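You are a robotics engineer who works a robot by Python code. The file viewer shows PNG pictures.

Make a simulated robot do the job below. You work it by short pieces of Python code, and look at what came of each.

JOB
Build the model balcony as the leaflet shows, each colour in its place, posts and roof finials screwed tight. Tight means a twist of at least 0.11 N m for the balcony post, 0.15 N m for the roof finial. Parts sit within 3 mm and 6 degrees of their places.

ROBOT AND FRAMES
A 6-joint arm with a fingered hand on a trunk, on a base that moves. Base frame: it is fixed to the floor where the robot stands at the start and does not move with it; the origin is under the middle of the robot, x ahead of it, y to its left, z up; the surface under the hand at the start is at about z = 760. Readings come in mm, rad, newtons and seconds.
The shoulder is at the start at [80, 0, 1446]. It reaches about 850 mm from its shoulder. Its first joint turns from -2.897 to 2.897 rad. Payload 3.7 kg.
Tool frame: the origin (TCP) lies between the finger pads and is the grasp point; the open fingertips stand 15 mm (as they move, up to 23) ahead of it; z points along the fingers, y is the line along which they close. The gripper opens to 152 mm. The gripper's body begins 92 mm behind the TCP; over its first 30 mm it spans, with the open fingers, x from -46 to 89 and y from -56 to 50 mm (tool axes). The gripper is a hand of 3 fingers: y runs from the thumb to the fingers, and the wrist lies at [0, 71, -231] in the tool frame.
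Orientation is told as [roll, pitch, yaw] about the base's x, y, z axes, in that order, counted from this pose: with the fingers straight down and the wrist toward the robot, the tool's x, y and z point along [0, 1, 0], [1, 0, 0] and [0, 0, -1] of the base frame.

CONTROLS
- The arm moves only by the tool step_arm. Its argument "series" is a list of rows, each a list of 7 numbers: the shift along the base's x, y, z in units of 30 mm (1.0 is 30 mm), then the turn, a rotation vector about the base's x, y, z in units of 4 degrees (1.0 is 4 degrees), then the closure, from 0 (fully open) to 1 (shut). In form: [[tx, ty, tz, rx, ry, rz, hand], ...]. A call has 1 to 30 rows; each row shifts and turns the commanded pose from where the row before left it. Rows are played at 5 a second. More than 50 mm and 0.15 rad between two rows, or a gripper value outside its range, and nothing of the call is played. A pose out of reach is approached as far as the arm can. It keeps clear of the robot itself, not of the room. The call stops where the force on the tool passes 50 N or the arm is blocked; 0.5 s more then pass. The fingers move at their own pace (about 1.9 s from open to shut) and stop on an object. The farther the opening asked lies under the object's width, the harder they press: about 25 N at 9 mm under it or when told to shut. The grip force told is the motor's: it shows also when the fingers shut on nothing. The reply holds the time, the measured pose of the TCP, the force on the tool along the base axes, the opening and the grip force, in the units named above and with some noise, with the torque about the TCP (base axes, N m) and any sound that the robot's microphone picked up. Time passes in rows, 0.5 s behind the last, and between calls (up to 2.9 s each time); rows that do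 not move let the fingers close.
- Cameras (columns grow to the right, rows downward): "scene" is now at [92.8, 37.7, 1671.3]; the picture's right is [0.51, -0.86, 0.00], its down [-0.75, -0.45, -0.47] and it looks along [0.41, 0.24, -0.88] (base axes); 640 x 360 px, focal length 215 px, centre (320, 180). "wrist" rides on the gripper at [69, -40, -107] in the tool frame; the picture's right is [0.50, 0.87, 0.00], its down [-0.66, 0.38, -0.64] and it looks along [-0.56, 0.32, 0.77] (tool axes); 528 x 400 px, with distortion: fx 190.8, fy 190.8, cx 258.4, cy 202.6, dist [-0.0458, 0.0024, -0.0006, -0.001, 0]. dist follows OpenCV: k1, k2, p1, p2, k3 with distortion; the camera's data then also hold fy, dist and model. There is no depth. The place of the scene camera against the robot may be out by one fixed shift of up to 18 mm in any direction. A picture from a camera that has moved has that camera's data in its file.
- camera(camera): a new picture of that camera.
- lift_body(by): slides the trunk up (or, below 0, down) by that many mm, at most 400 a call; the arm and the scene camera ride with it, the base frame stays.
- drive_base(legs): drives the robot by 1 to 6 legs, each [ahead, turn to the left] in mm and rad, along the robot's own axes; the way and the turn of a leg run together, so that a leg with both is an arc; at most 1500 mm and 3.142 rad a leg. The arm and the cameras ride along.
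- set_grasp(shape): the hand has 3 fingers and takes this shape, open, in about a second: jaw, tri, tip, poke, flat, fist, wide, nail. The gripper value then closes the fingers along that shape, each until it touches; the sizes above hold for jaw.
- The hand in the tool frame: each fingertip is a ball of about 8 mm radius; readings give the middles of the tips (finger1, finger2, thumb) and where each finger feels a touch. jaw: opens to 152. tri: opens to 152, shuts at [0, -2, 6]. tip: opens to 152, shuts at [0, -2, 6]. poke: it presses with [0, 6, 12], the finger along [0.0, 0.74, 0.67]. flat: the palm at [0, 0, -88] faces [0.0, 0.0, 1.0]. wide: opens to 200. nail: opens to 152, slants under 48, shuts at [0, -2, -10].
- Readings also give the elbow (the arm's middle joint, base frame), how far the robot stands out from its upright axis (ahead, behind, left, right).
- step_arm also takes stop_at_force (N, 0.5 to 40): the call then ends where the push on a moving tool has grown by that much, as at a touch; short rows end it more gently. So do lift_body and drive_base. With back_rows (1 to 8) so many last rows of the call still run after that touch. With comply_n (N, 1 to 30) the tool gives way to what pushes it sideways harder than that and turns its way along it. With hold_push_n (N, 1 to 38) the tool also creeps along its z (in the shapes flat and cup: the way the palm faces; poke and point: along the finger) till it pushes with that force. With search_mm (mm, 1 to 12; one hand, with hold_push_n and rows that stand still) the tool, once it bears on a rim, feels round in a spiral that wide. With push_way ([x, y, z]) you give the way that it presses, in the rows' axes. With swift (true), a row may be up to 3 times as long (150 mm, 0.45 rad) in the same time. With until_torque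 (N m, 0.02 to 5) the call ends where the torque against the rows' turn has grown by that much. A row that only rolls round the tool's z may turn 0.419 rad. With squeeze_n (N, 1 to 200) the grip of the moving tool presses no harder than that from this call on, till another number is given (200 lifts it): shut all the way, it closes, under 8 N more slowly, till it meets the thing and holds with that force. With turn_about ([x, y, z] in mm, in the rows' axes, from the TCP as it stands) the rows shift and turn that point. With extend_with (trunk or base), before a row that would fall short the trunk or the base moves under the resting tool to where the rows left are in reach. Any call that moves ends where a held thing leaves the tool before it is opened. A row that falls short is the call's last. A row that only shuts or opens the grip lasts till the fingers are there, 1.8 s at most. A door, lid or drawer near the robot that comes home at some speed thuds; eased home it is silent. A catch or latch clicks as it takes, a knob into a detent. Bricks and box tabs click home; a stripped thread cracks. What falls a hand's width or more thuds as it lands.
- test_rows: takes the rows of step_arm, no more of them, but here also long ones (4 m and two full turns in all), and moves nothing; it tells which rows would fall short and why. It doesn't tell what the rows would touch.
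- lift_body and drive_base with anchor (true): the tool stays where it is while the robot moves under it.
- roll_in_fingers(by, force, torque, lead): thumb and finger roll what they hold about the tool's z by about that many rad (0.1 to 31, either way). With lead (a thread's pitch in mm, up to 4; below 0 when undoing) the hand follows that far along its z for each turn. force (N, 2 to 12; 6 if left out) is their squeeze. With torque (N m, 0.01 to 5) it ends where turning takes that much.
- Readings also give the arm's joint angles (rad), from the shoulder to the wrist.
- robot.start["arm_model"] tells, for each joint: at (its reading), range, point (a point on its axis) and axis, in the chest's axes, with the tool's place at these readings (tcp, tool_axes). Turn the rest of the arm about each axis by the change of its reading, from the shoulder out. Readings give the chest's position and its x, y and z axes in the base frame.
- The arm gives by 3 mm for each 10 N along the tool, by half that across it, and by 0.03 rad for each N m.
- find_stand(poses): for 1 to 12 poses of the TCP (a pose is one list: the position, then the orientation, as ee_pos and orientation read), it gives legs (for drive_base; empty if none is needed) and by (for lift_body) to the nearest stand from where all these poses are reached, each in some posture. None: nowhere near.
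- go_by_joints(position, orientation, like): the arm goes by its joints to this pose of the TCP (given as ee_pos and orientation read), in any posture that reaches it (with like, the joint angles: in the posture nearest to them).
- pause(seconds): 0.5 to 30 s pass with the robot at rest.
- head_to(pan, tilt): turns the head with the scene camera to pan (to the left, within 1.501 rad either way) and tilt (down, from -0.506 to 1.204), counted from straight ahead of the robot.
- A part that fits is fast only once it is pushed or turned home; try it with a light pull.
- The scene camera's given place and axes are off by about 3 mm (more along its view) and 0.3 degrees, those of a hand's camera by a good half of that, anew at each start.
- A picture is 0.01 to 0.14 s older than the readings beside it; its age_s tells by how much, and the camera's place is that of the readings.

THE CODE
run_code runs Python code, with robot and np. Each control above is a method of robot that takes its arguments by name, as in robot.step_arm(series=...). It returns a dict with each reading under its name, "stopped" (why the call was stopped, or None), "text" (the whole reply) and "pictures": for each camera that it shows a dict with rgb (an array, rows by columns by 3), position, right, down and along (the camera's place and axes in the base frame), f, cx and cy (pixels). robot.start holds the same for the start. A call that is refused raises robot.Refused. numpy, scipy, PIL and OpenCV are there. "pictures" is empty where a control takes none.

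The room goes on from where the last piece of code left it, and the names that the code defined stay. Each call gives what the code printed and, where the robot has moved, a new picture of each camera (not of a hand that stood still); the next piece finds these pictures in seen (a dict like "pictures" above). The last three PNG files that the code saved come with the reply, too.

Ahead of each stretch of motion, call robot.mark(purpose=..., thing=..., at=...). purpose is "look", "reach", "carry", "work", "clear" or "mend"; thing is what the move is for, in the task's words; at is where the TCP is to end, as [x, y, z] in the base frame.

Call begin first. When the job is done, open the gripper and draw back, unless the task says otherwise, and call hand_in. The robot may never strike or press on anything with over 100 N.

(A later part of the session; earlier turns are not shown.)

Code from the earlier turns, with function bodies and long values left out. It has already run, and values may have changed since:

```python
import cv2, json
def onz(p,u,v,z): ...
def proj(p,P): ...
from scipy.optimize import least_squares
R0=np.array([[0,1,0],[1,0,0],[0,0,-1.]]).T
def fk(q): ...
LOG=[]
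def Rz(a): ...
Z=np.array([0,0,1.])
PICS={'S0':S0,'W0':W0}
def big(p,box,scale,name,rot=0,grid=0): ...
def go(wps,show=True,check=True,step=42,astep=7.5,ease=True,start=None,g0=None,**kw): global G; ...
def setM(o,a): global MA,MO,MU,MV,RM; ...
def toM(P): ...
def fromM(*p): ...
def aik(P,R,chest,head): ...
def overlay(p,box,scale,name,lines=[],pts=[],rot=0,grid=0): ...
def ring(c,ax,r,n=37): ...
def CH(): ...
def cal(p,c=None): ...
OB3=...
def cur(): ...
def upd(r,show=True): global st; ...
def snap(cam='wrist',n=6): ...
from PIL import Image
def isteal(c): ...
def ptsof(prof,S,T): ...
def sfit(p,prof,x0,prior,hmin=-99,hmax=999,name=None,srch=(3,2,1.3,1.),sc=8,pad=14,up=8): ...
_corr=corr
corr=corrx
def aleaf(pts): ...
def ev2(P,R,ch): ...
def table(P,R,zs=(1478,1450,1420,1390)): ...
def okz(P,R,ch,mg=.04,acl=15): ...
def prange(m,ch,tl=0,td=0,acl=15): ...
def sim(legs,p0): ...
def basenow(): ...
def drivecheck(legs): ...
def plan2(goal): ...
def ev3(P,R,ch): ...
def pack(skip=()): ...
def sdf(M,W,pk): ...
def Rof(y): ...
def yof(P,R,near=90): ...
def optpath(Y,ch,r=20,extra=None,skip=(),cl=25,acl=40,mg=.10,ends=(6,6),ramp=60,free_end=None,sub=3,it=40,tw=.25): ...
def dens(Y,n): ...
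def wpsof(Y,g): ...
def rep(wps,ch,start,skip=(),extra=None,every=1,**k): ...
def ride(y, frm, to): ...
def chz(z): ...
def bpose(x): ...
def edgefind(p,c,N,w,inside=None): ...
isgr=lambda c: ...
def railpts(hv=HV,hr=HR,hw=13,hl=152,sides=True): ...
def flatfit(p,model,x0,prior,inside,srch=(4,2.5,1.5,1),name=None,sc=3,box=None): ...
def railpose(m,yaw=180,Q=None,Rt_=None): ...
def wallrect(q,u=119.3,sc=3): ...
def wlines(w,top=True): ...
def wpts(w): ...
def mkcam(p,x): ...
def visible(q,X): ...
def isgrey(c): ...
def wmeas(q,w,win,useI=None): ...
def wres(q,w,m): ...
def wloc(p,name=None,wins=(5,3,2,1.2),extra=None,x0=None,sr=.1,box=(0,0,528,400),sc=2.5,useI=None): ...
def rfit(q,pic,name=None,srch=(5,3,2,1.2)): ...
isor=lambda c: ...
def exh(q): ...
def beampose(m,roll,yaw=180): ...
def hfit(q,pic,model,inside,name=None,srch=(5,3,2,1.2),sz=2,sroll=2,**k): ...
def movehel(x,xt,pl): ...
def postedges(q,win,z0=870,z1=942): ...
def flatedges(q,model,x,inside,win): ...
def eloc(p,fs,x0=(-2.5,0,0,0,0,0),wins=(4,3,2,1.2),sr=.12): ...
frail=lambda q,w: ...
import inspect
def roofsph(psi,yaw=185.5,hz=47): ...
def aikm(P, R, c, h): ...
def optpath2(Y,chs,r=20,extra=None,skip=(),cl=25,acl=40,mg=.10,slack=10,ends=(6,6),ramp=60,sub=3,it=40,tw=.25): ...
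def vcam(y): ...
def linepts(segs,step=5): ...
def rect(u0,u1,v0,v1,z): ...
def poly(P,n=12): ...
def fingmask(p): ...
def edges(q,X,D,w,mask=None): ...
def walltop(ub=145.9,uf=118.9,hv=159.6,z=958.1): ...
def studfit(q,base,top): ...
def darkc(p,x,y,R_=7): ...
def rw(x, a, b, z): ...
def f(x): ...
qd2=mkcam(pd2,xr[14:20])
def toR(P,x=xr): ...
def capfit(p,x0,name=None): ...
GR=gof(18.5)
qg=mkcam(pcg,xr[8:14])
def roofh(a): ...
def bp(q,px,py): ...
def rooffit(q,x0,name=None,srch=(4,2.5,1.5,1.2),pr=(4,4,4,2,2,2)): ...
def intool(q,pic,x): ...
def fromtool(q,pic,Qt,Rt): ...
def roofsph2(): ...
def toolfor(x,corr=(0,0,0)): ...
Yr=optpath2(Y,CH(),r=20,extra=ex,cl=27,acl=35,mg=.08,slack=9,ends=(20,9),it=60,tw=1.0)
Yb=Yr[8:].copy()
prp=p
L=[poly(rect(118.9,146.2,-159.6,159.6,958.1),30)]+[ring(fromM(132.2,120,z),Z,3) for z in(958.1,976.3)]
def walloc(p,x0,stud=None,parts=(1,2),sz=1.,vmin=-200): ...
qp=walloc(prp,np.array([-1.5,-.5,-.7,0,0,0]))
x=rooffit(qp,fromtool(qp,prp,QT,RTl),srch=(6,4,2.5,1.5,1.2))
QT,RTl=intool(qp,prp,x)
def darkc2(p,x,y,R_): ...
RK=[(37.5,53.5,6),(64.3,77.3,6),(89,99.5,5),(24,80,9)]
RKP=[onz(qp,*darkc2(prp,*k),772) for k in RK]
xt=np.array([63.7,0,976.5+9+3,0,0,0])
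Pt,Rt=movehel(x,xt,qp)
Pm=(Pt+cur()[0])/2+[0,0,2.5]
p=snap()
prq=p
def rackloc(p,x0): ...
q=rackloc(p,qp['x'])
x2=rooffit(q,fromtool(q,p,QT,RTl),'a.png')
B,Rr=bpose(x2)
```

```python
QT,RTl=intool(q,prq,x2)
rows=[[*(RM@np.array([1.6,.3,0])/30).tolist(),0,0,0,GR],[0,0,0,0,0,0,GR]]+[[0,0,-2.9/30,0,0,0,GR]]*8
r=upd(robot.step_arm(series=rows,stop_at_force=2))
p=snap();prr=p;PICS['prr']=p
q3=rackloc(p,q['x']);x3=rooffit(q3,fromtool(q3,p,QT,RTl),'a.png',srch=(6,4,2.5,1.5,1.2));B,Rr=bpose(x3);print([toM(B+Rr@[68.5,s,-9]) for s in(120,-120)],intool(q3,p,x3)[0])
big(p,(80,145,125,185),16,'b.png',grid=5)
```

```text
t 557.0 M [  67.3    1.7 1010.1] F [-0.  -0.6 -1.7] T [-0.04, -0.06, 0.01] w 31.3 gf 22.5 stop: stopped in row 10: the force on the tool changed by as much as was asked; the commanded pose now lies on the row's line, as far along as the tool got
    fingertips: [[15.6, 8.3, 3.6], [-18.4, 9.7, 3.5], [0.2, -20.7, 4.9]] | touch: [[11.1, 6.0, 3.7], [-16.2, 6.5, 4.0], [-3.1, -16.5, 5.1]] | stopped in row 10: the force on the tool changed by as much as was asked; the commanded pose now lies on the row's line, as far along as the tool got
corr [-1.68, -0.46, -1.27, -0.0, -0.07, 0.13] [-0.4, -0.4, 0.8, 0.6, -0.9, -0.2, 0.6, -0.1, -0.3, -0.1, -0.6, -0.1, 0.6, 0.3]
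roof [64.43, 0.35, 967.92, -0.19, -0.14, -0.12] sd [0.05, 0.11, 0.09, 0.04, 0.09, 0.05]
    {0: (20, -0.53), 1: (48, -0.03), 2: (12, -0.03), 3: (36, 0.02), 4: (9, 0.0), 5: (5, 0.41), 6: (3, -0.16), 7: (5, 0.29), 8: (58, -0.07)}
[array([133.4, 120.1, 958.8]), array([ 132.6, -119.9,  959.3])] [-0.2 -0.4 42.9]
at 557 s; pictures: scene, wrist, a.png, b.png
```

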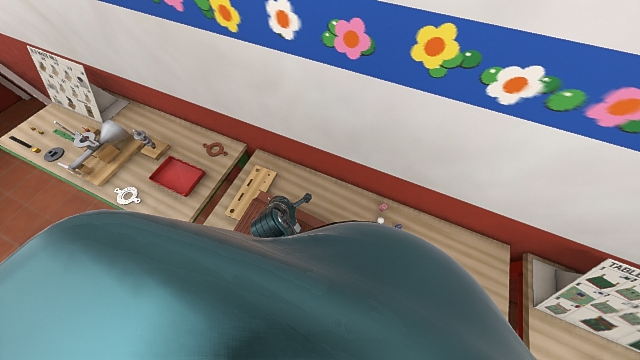

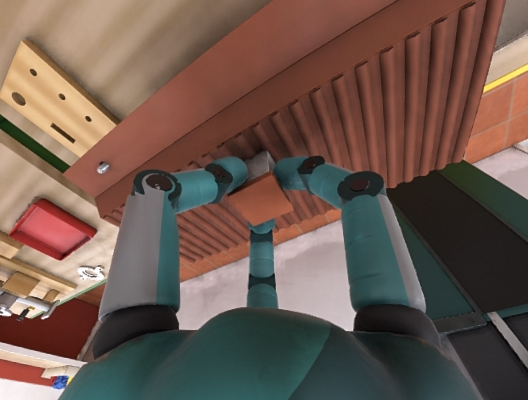

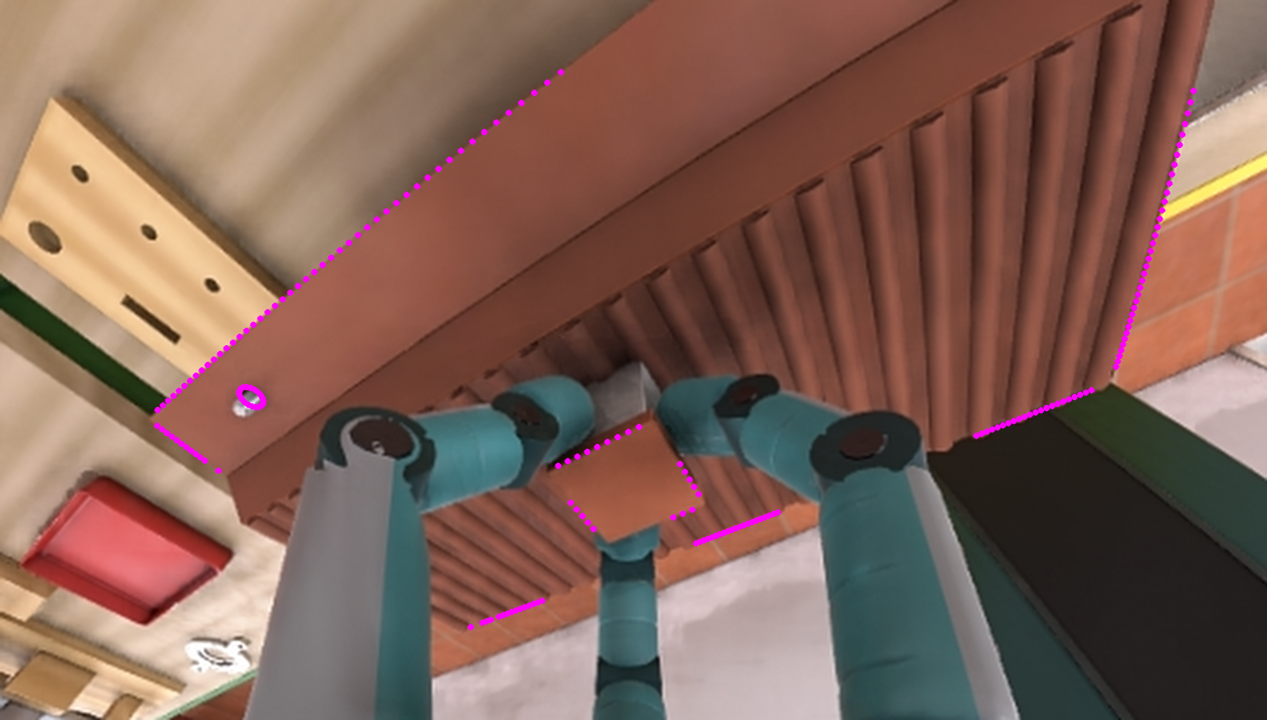

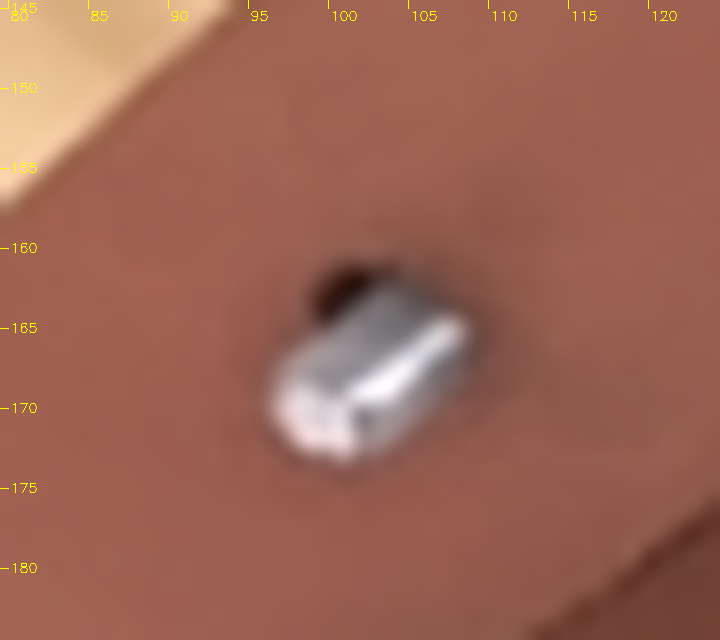

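```python
for i,r_ in enumerate(LOG):
    t=r_['text']
    if 'roll' in t.lower() or 'stroke' in t.lower(): print(i,r_.get('time_s'),[l for l in t.split('\n') if 'roll' in l.lower() or 'stroke' in l.lower()],r_.get('ft_torque'),r_.get('ee_pos'))
def crop(p,m,half=22,sc=9):
    c=proj(p,fromM(m))[0];x,y=int(c[0]),int(c[1]);H,W=p['rgb'].shape[:2]
    if not(half<x<W-half and half<y<H-half) or (fromM(m)-p['position'])@p['along']<0:return None
    return cv2.resize(p['rgb'][y-half:y+half,x-half:x+half],None,fx=sc,fy=sc,interpolation=cv2.INTER_LANCZOS4)
for m,f in(((325,-293,778),'a.png'),((-61,281,778),'b.png')):
    c=[]
    for k,p in PICS.items():
        if 'dist' not in p:continue
        a=crop(p,m)
        if a is None:continue
        cen=a[170:230,170:230].reshape(-1,3).mean(0)
        if cen.min()>150 and np.ptp(cen)<30:c.append((np.linalg.norm(fromM(m)-p['position']),k,a))
    c.sort(key=lambda t:t[0]);print([(round(d),k,toM(PICS[k]['position']).round().tolist()) for d,k,a in c[:6]])
    ims=[a for d,k,a in c[:6]];ims+= [np.zeros_like(ims[0])]*(6-len(ims));Image.fromarray(np.vstack([np.hstack(ims[:3]),np.hstack(ims[3:])])).save(f)
```

```text
47 175.0 ['fingers rolled: 5.411', 'strokes: 10'] [-0.02, 0.02, 0.01] [556.8, 10.0, 892.2]
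[(219, 'rl', [165.0, -355.0, 914.0]), (219, 'rl2', [165.0, -355.0, 914.0]), (222, 'rl3', [162.0, -348.0, 919.0]), (225, 'rh', [165.0, -356.0, 922.0]), (314, 'pcc', [213.0, -35.0, 918.0]), (415, 'd2', [177.0, -358.0, 1160.0])]
[(214, 'y1c', [30.0, 180.0, 943.0]), (214, 'y1g', [31.0, 183.0, 945.0]), (229, 'g1c', [68.0, 188.0, 943.0]), (230, 'g1g', [69.0, 190.0, 945.0]), (258, 'W29', [95.0, 245.0, 980.0]), (293, 'p2y', [-68.0, 91.0, 1001.0])]
at 557 s; pictures: a.png, b.png
```

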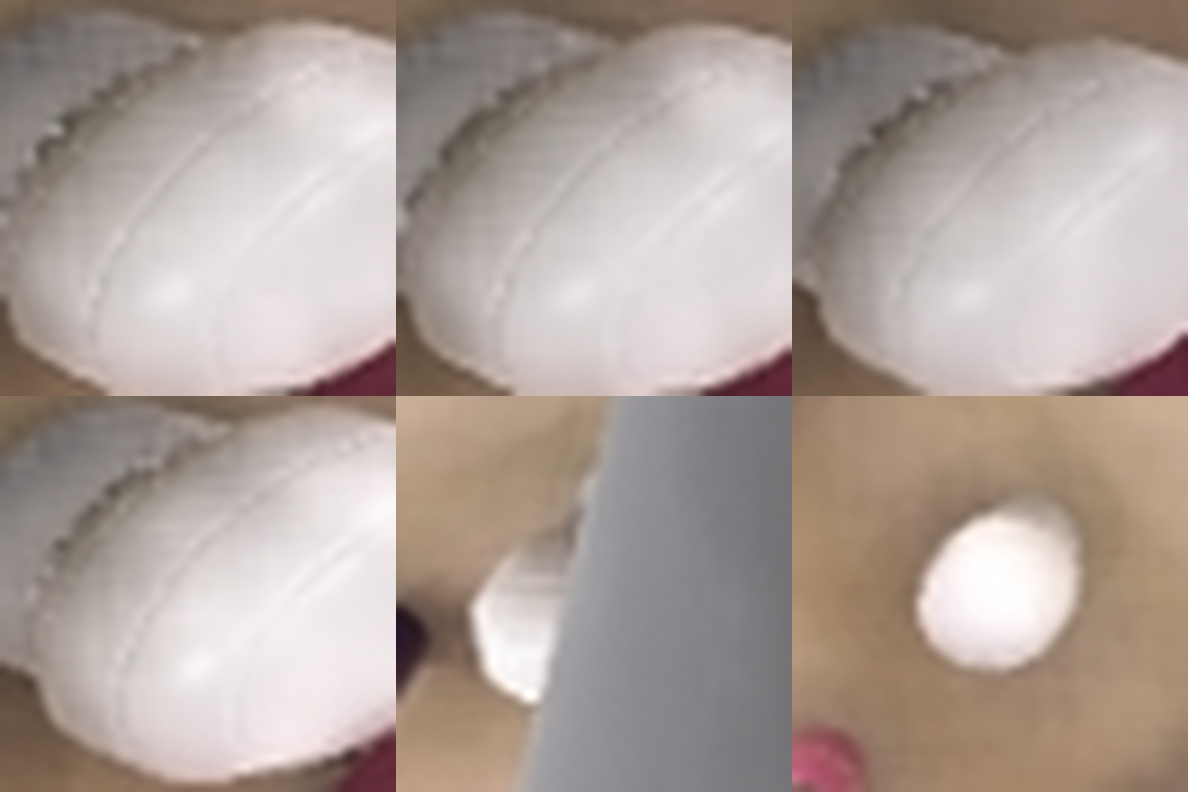

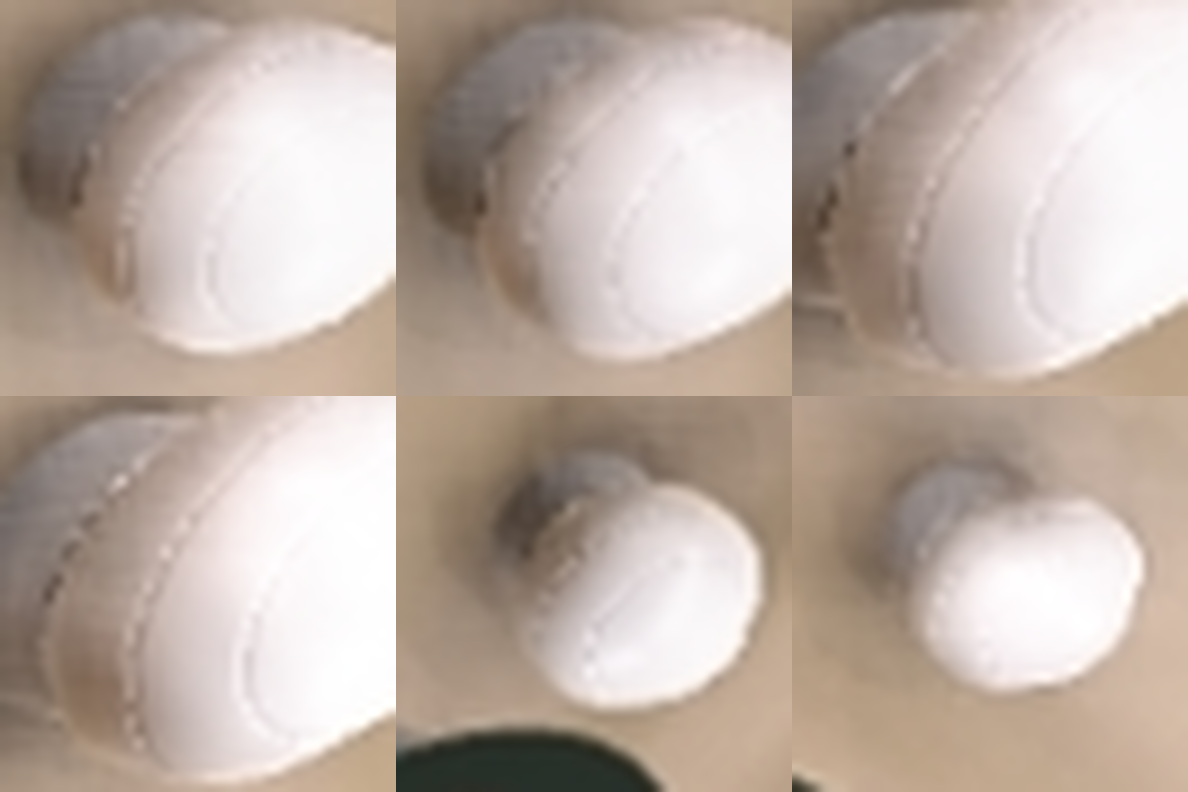

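```python
for i in range(45,62):
    r_=LOG[i];print(i,r_.get('time_s'),toM(r_['ee_pos']),r_.get('ft_torque'),r_.get('stopped'),r_.get('gripper_width'))
print(LOG[47]['text'])
ims=[]
for k,m in(('rh',(325,-293,781)),('y1c',(-61,281,781)),('g1c',(-61,281,781)),('W29',(-61,281,781)),('p2y',(-61,281,781)),('bl',(325,-293,781))):
    p=PICS[k];c=proj(p,fromM(m))[0];print(k,c);pad=np.pad(p['rgb'],((60,60),(60,60),(0,0)));x,y=int(c[0])+60,int(c[1])+60
    ims.append(cv2.resize(pad[y-40:y+40,x-40:x+40],None,fx=5,fy=5,interpolation=cv2.INTER_LANCZOS4))
Image.fromarray(np.vstack([np.hstack(ims[:3]),np.hstack(ims[3:])])).save('a.png')
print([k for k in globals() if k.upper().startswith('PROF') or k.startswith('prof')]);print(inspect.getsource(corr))
```

```text
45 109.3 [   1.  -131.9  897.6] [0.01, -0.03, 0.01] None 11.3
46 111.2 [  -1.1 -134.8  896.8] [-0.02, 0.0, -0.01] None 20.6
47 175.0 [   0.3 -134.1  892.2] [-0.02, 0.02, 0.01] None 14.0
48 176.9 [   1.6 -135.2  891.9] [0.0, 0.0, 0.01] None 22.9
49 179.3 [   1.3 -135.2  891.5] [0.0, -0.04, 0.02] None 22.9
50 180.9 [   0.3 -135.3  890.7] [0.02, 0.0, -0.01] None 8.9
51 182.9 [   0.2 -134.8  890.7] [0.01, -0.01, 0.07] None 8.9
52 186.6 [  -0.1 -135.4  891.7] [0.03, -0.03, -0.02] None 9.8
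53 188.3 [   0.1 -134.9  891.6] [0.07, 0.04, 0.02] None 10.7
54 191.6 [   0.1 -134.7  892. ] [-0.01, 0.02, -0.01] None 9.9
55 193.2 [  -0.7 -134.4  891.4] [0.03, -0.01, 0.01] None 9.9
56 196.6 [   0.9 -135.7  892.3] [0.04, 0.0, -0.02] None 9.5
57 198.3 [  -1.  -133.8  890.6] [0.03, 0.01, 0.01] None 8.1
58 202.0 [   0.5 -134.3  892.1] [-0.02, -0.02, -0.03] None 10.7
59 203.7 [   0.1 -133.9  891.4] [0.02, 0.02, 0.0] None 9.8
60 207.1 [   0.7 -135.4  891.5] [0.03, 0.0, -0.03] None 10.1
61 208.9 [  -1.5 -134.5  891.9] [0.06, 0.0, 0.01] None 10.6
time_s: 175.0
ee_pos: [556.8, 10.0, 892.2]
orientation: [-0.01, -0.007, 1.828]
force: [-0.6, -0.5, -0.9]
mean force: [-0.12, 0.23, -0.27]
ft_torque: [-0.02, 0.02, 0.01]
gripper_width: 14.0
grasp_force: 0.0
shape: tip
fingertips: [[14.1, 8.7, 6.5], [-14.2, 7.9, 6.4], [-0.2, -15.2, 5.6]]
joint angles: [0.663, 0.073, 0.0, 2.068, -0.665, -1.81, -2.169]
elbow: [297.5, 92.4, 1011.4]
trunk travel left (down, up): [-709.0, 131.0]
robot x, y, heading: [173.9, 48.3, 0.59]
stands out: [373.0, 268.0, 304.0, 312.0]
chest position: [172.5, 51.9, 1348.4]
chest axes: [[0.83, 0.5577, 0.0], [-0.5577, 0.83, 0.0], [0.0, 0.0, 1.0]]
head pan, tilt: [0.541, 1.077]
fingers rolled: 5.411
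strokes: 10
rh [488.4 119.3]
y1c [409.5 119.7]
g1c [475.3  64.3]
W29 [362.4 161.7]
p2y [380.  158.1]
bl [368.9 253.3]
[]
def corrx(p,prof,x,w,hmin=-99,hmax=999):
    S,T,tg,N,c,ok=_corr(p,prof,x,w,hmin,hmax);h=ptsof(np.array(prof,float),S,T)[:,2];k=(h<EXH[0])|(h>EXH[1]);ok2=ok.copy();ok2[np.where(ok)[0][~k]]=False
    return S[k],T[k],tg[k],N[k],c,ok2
at 557 s; pictures: a.png
```

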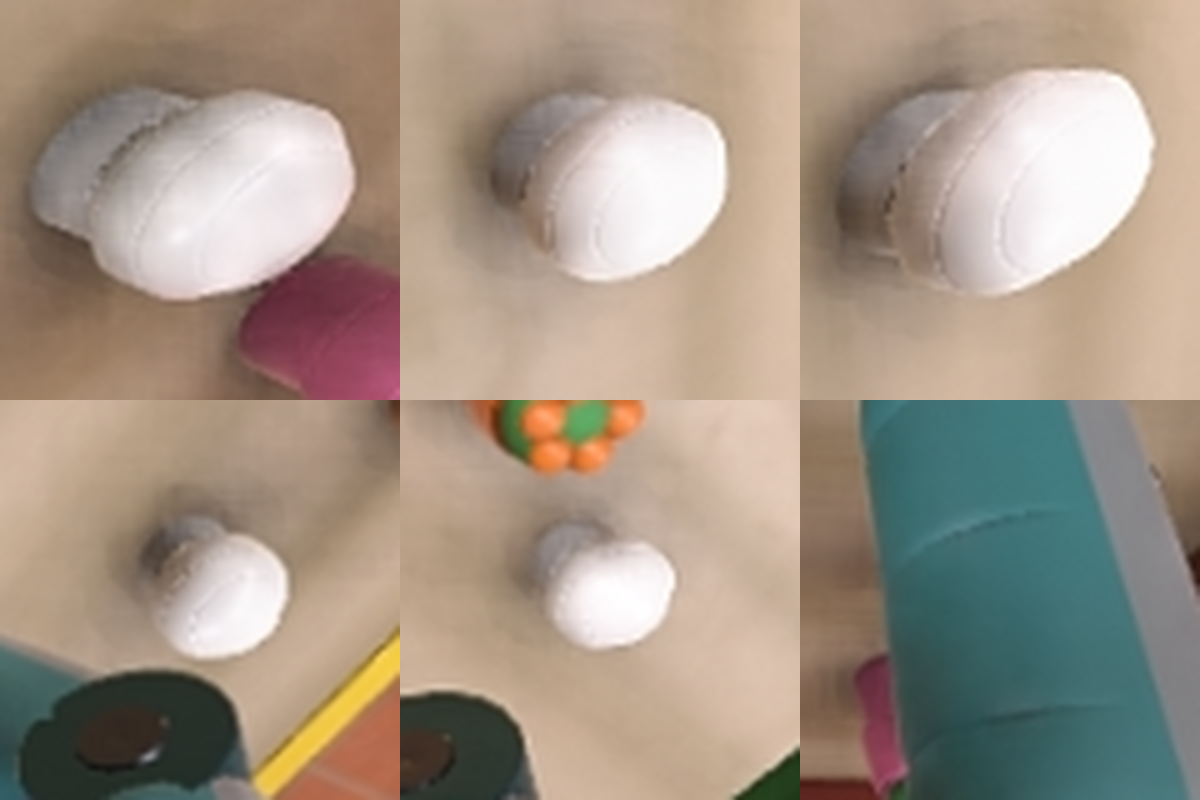

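```python
big(PICS['rh'],(448,85,524,145),14,'a.png',grid=5);big(PICS['g1c'],(438,30,510,90),14,'b.png',grid=5)
```

```text
at 557 s; pictures: a.png, b.png
```

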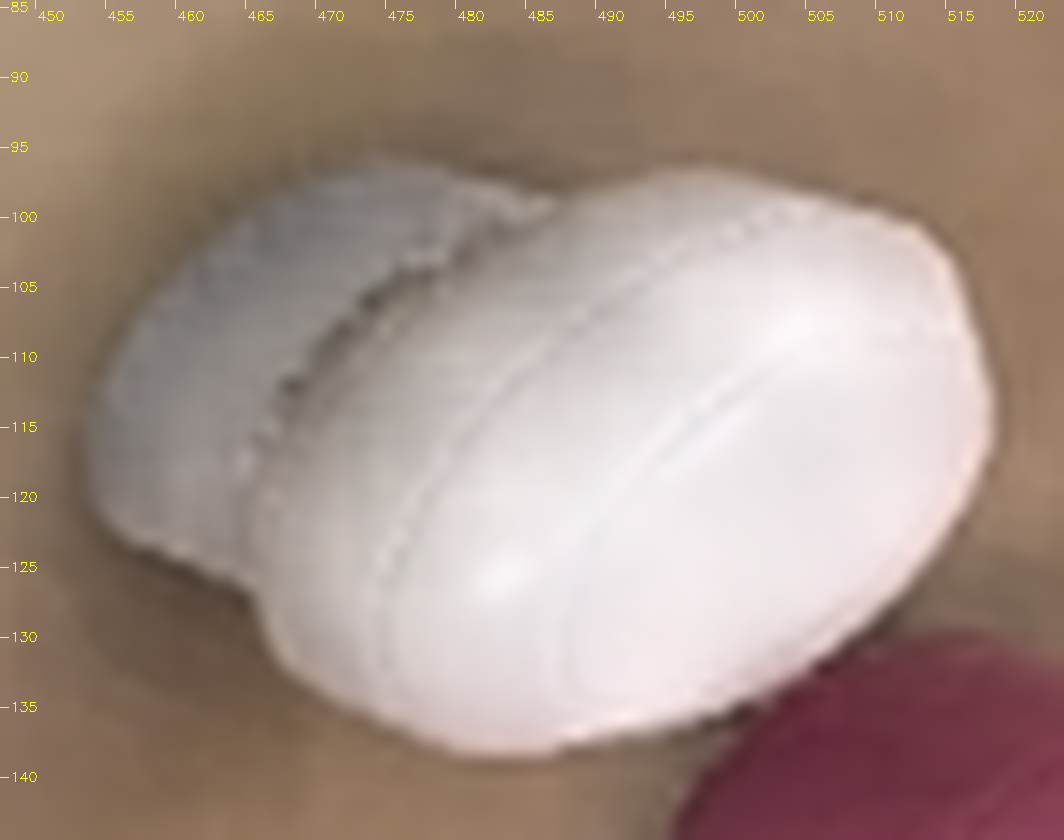

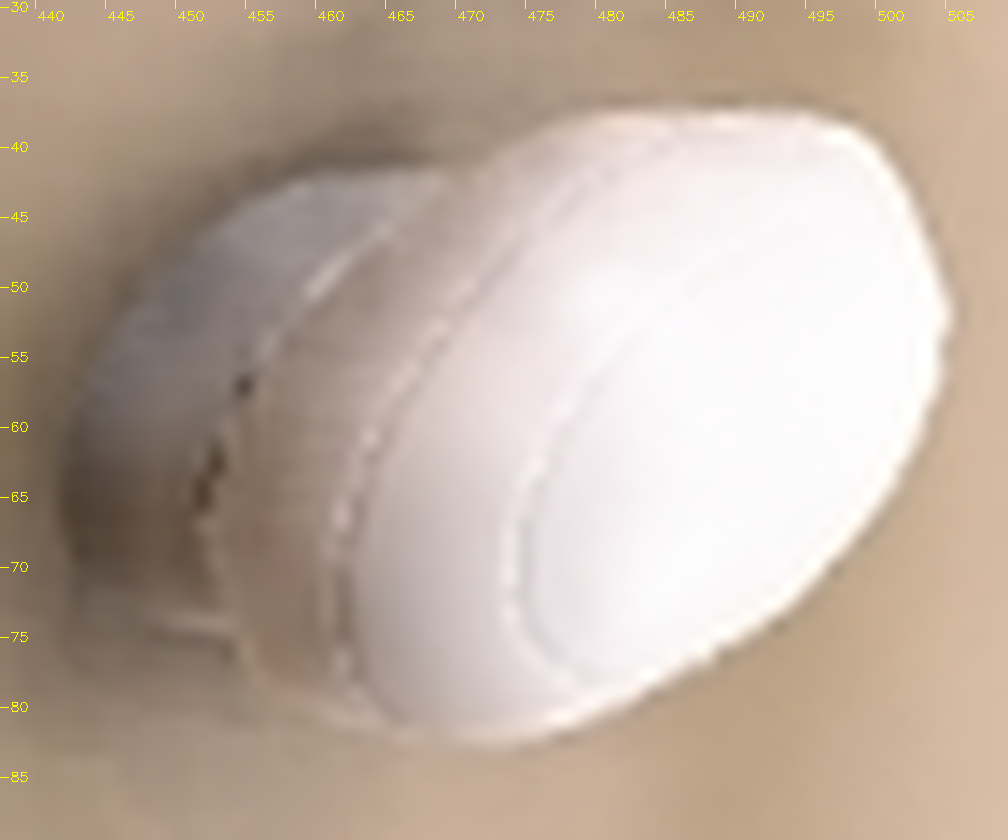

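```python
EXH=(99,99)
def fprof(t): return np.array([[0,0],[0,t[0]],[t[1]-3,t[0]],[t[1],t[2]],[t[3],t[4]],[t[5],t[6]],[t[7],t[8]],[t[7],0]])
ks=['rh','y1c','g1c','W29','p2y','d2'];pp=[cal(PICS[k]) if 'corr' not in PICS[k] else PICS[k] for k in ks]
seams={'rh':[[(468,112.5),(474,106),(465.5,118)],[(474.5,130),(476,122),(483,112),(494,103)],[(487.3,130),(491,120),(498,113)]],'g1c':[[(455,57),(452,65),(460,50)],[(461.5,70),(464,61),(470,50.5),(479,42)],[(474.5,68),(476.5,61),(484,50)]]}
t=np.array([10,14,12.5,21,14,28,11.5,35,4.]);F=np.array([[325,-293],[-61,281],[-61,281],[-61,281],[-61,281],[325,-293.]])
for w in (5,4,3,2,1.3):
    C=[_corr(p,fprof(t),np.r_[f_,759,0,0],w) for p,f_ in zip(pp,F)]
    def f(z):
        t=z[:9];out=[]
        for k,p,f_,(S,T,tg,N,c,ok) in zip(ks,pp,z[9:].reshape(-1,2),C):
            out.append(((proj(p,fromM(*f_,759)+ptsof(fprof(t),S,T)@RM.T)-tg)*N).sum(1)/.6)
            for j,sm_ in enumerate(seams.get(k,[])):
                out.append([(np.linalg.norm(toM(onz(p,*x_,759+t[1+2*j]))[:2]-f_)-t[2+2*j])/.3 for x_ in sm_])
        return np.concatenate(out)
    o=least_squares(f,np.r_[t,F.ravel()],loss='soft_l1',f_scale=.7);t=o.x[:9];F=o.x[9:].reshape(-1,2)
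print(np.round(t,1),np.round(F,1),np.median(np.abs(o.fun)))
PF=fprof(t)
x=sfit(pp[0],PF,np.r_[F[0],759,0,0],lambda x:[(x[2]-759)/.5,x[3]/.005,x[4]/.005],name='a.png',sc=6)
x=sfit(pp[2],PF,np.r_[F[2],759,0,0],lambda x:[(x[2]-759)/.5,x[3]/.005,x[4]/.005],name='b.png',sc=6)
```

```text
[10.9 14.3 13.2 24.2 14.  30.2 10.1 30.3 10. ] [[ 323.5 -292.7]
 [ -62.1  278.5]
 [ -60.9  277.9]
 [ -60.2  278.4]
 [ -62.8  278.3]
 [ 325.9 -296.6]] 0.28016617475333794
foot [ 323.4 -292.7  759.1] lean [ 0.  -0.1] n 178 / 178 rms px 0.31 sd [0.32, 0.14, 0.28, 0.27, 0.24] prior [0.2, 0.1, -0.4]
foot [-61.  278.  758.9] lean [-0.   0.1] n 175 / 181 rms px 0.32 sd [0.26, 0.18, 0.31, 0.25, 0.25] prior [-0.2, -0.0, 0.2]
at 557 s; pictures: a.png, b.png
```

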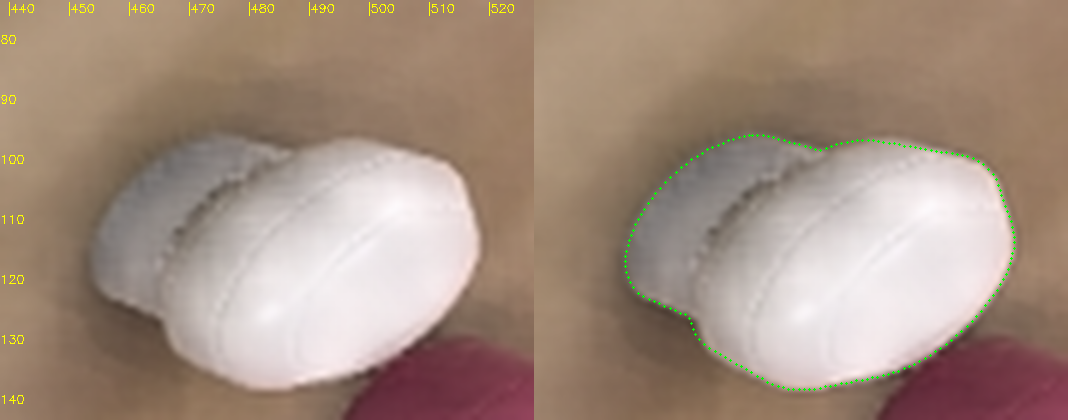

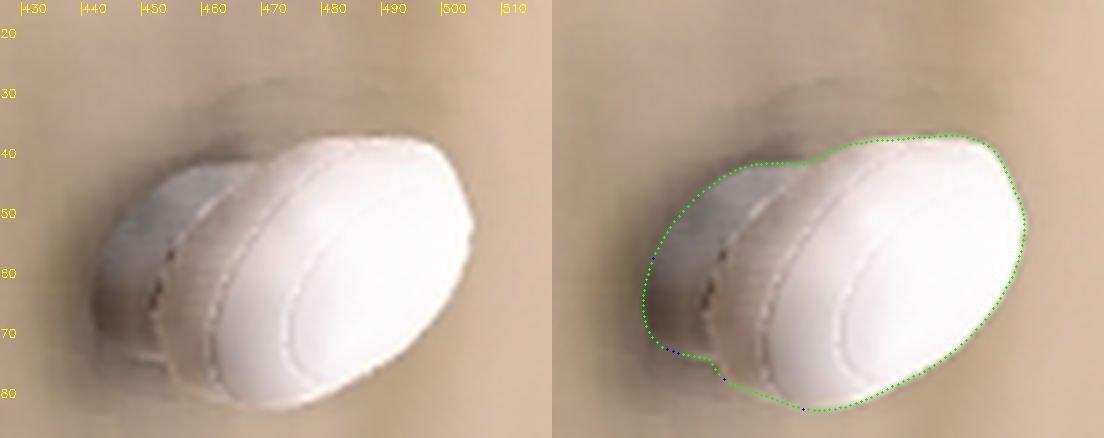

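```python
OB3['roofP']=('b',(63,0,963),(86,166,5),0);OB3['roofP2']=('b',(62,0,969),(45,166,7),0);OB3['roofP3']=('b',(88,0,975),(14,166,7),0);OB3['chimP']=('b',(64,0,995),(16,16,25),0)
OB3['fin2']=('c',(324,-293.5),14,758,793);OB3['fin1']=('c',(-61.3,278.3),14,758,793)
c0=np.array([0,0,1479.])
for d in (300,350,400,440,470,500,530,560,590):
    row=[]
    for z in (995,1003):
        ok=[]
        for dp in range(-350,0,5):
            P=np.array([80+d,0,z]);R=Rz(180+dp)@R0;q,m,pts=aik(P,R,c0,0.)
            if q is not None and m>=.05:ok.append(dp)
        seg=np.split(ok,np.where(np.diff(ok)>5)[0]+1);row.append(','.join('%d..%d'%(s_[0],s_[-1]) for s_ in seg if len(s_)))
    print(d,row)
print(np.round(basenow(),2),toM(CH()[0]))
```

```text
300 ['-350..-285,-75..-10', '-350..-285,-75..-10']
350 ['-350..-280,-80..-10', '-350..-280,-80..-10']
400 ['-350..-270,-90..-10', '-350..-275,-85..-10']
440 ['-350..-265,-95..-10', '-350..-265,-95..-10']
470 ['-350..-255,-105..-10', '-350..-255,-105..-10']
500 ['-350..-235,-125..-10', '-350..-230,-130..-10']
530 ['-350..-265,-95..-10', '-350..-260,-100..-10']
560 ['-350..-285,-75..-10', '-350..-285,-75..-10']
590 ['-350..-315,-45..-10', '-350..-310,-50..-10']
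[-152.4 -215.1   -0.1] [-153.4 -213.3 1478. ]
at 557 s; pictures: none, as the robot has not moved
```

```python
def crop2(p,m,half=40,sc=5):
    c=proj(p,fromM(m))[0];pad=np.pad(p['rgb'],((80,80),(80,80),(0,0)));x,y=int(c[0])+80,int(c[1])+80
    if not(75<x<608 and 75<y<480) or (fromM(m)-p['position'])@p['along']<.4*np.linalg.norm(fromM(m)-p['position']):return None
    return cv2.resize(pad[y-half:y+half,x-half:x+half],None,fx=sc,fy=sc,interpolation=cv2.INTER_LANCZOS4)
for m,f in(((329,-372,783),'a.png'),((-83,223,783),'b.png'),((384,-285,783),'c.png')):
    c=[]
    for k,p in PICS.items():
        if 'dist' not in p:continue
        a=crop2(p,m)
        if a is None or isteal(a[150:250,150:250].astype(float)).mean()>.3:continue
        c.append((np.linalg.norm(fromM(m)-p['position']),k,a))
    c.sort(key=lambda t:t[0]);print([(round(d),k) for d,k,a in c[:6]])
    ims=[a for d,k,a in c[:6]];ims+= [np.zeros_like(ims[0])]*(6-len(ims));Image.fromarray(np.vstack([np.hstack(ims[:3]),np.hstack(ims[3:])])).save(f)
```

```text
[(187, 'rg2'), (194, 'bg'), (201, 'bl'), (216, 'rl3'), (379, 'pcg'), (381, 'pcc')]
[(200, 'y1c'), (202, 'y1g'), (252, 'b1l'), (253, 'b1k'), (255, 'W23'), (255, 'p2y')]
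[(267, 'rl3'), (269, 'rh'), (276, 'bg'), (294, 'bh'), (332, 'pcc'), (436, 'd2')]
at 557 s; pictures: a.png, b.png, c.png
```

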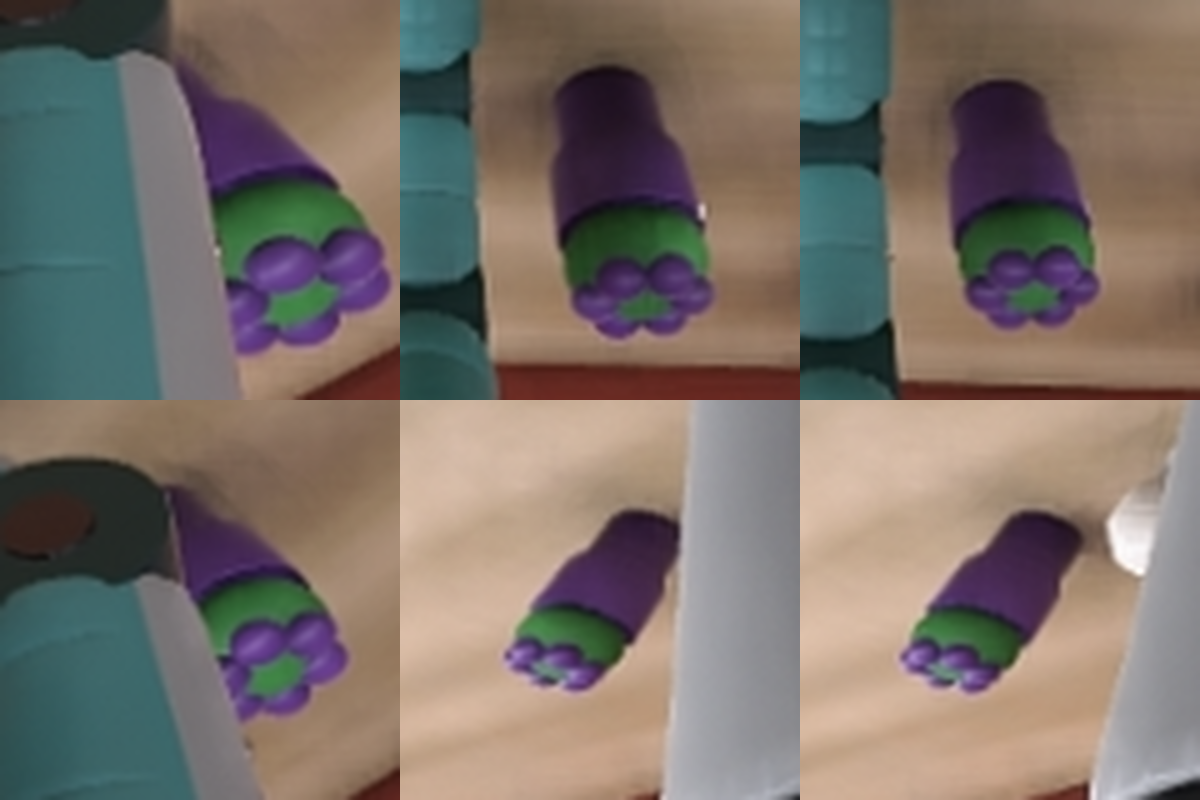

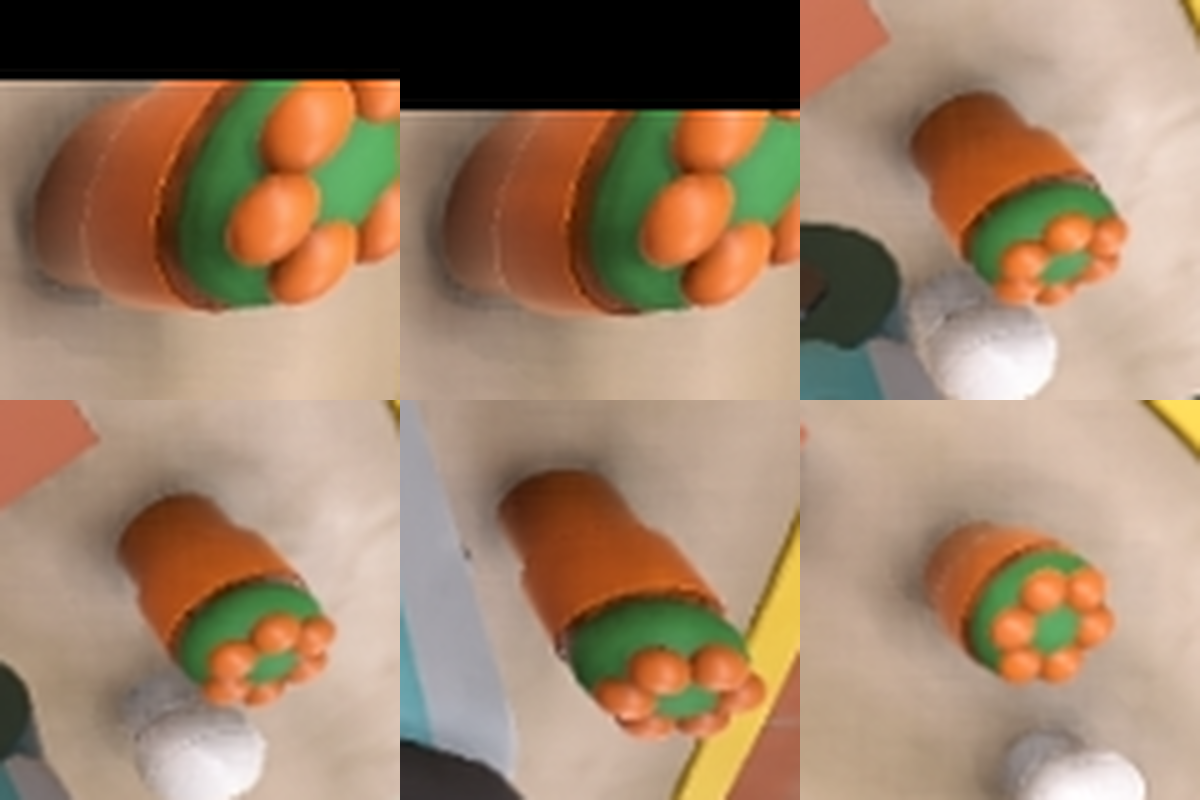

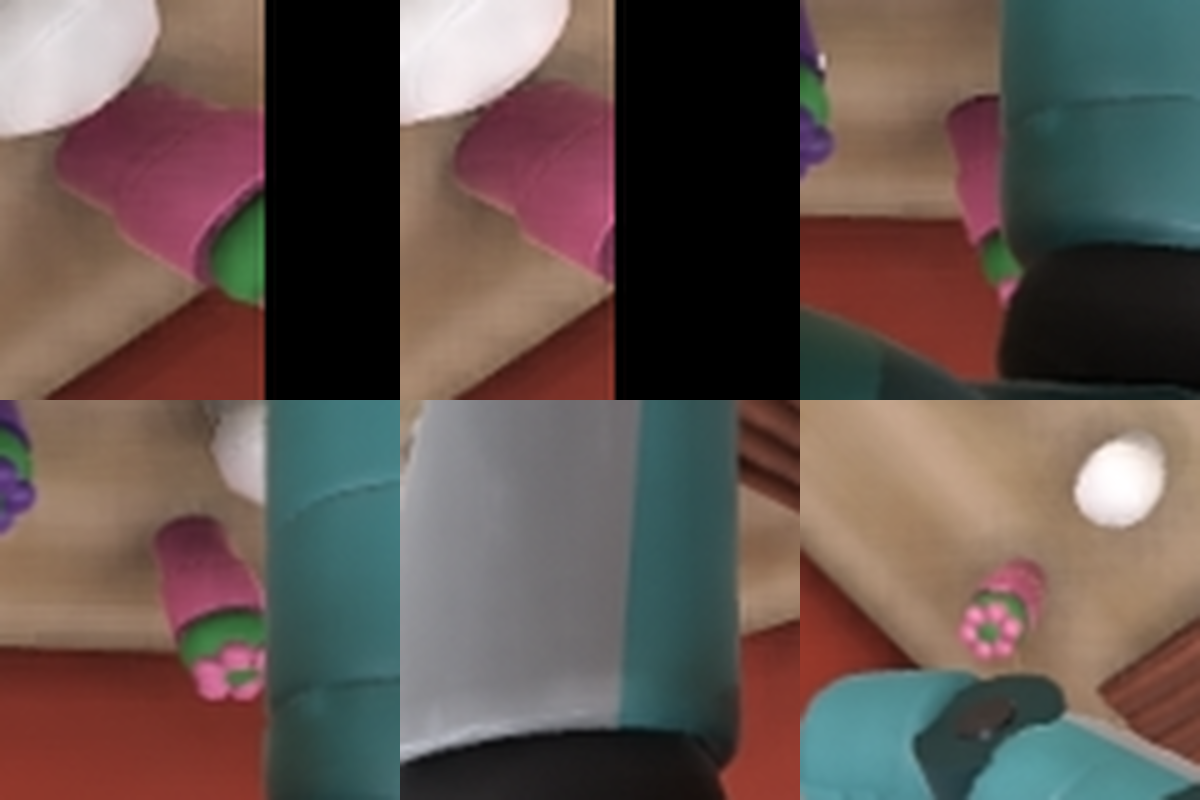

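```python
def pprof(t): return np.array([[0,0],[0,t[0]],[t[1]-2.5,t[0]+t[7]],[t[1],t[2]],[t[3],t[4]],[t[3]+.1,t[4]-1.2],[t[3]+6,t[4]-.8],[t[5]-7,t[6]],[t[5]-3,t[6]],[t[5],t[6]-3.5],[t[5],0]])
sets=[('bg','purple'),('bl','purple'),('pcg','purple'),('b1k','orange'),('W23','orange'),('p2y','orange'),('d2','purple'),('d2','pink'),('bh','pink')]
P0={'purple':(329,-372),'orange':(-83,223),'pink':(384,-285)}
pp=[(cal(PICS[k]) if 'corr' not in PICS[k] else PICS[k]) if k not in('pcg','d2') else {'pcg':qg,'d2':qd2}[k] for k,_ in sets]
t=np.array([10,17,12.5,38,13,56,11.5,0.]);t0=t.copy();F=np.array([P0[n] for _,n in sets],float)
for w in (6,5,4,3,2,1.3):
    C=[_corr(p,pprof(t),np.r_[f_,759,0,0],w) for p,f_ in zip(pp,F)]
    def f(z):
        t=z[:8];return np.concatenate([((proj(p,fromM(*f_,759)+ptsof(pprof(t),S,T)@RM.T)-tg)*N).sum(1)/.6 for p,f_,(S,T,tg,N,c,ok) in zip(pp,z[8:].reshape(-1,2),C)]+[(t-t0)/3])
    o=least_squares(f,np.r_[t,F.ravel()],loss='soft_l1',f_scale=.7);t=o.x[:8];F=o.x[8:].reshape(-1,2)
print(np.round(t,1),[(s_,np.round(f_,1).tolist()) for s_,f_ in zip(sets,F)],np.median(np.abs(o.fun)))
PP_=pprof(t);ims=[]
for i in (0,2,4):
    x=sfit(pp[i],PP_,np.r_[F[i],759,0,0],lambda x:[(x[2]-759)/.5,x[3]/.005,x[4]/.005],name='abc'[i//2]+'.png',sc=7)
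```

```text
[10.3 16.6 13.  37.  12.8 57.5  3.7  0.3] [(('bg', 'purple'), [324.2, -371.9]), (('bl', 'purple'), [326.3, -373.0]), (('pcg', 'purple'), [326.4, -374.6]), (('b1k', 'orange'), [-84.1, 221.5]), (('W23', 'orange'), [-82.3, 220.0]), (('p2y', 'orange'), [-83.6, 219.9]), (('d2', 'purple'), [325.5, -373.5]), (('d2', 'pink'), [384.3, -285.5]), (('bh', 'pink'), [383.9, -284.0])] 0.3233633030720084
foot [ 324.8 -371.5  758.4] lean [-0.  -0.3] n 139 / 166 rms px 0.25 sd [0.5, 0.25, 0.39, 0.28, 0.29] prior [-1.2, -0.1, -1.1]
foot [ 326.2 -374.1  759.1] lean [0.2 0.1] n 96 / 120 rms px 0.26 sd [0.39, 1.06, 0.43, 0.32, 0.3] prior [0.1, 0.5, 0.2]
foot [-82.4 219.9 759. ] lean [ 0.3 -0. ] n 161 / 178 rms px 0.33 sd [0.25, 0.41, 0.32, 0.25, 0.26] prior [0.0, 0.9, -0.0]
at 557 s; pictures: a.png, b.png, c.png
```

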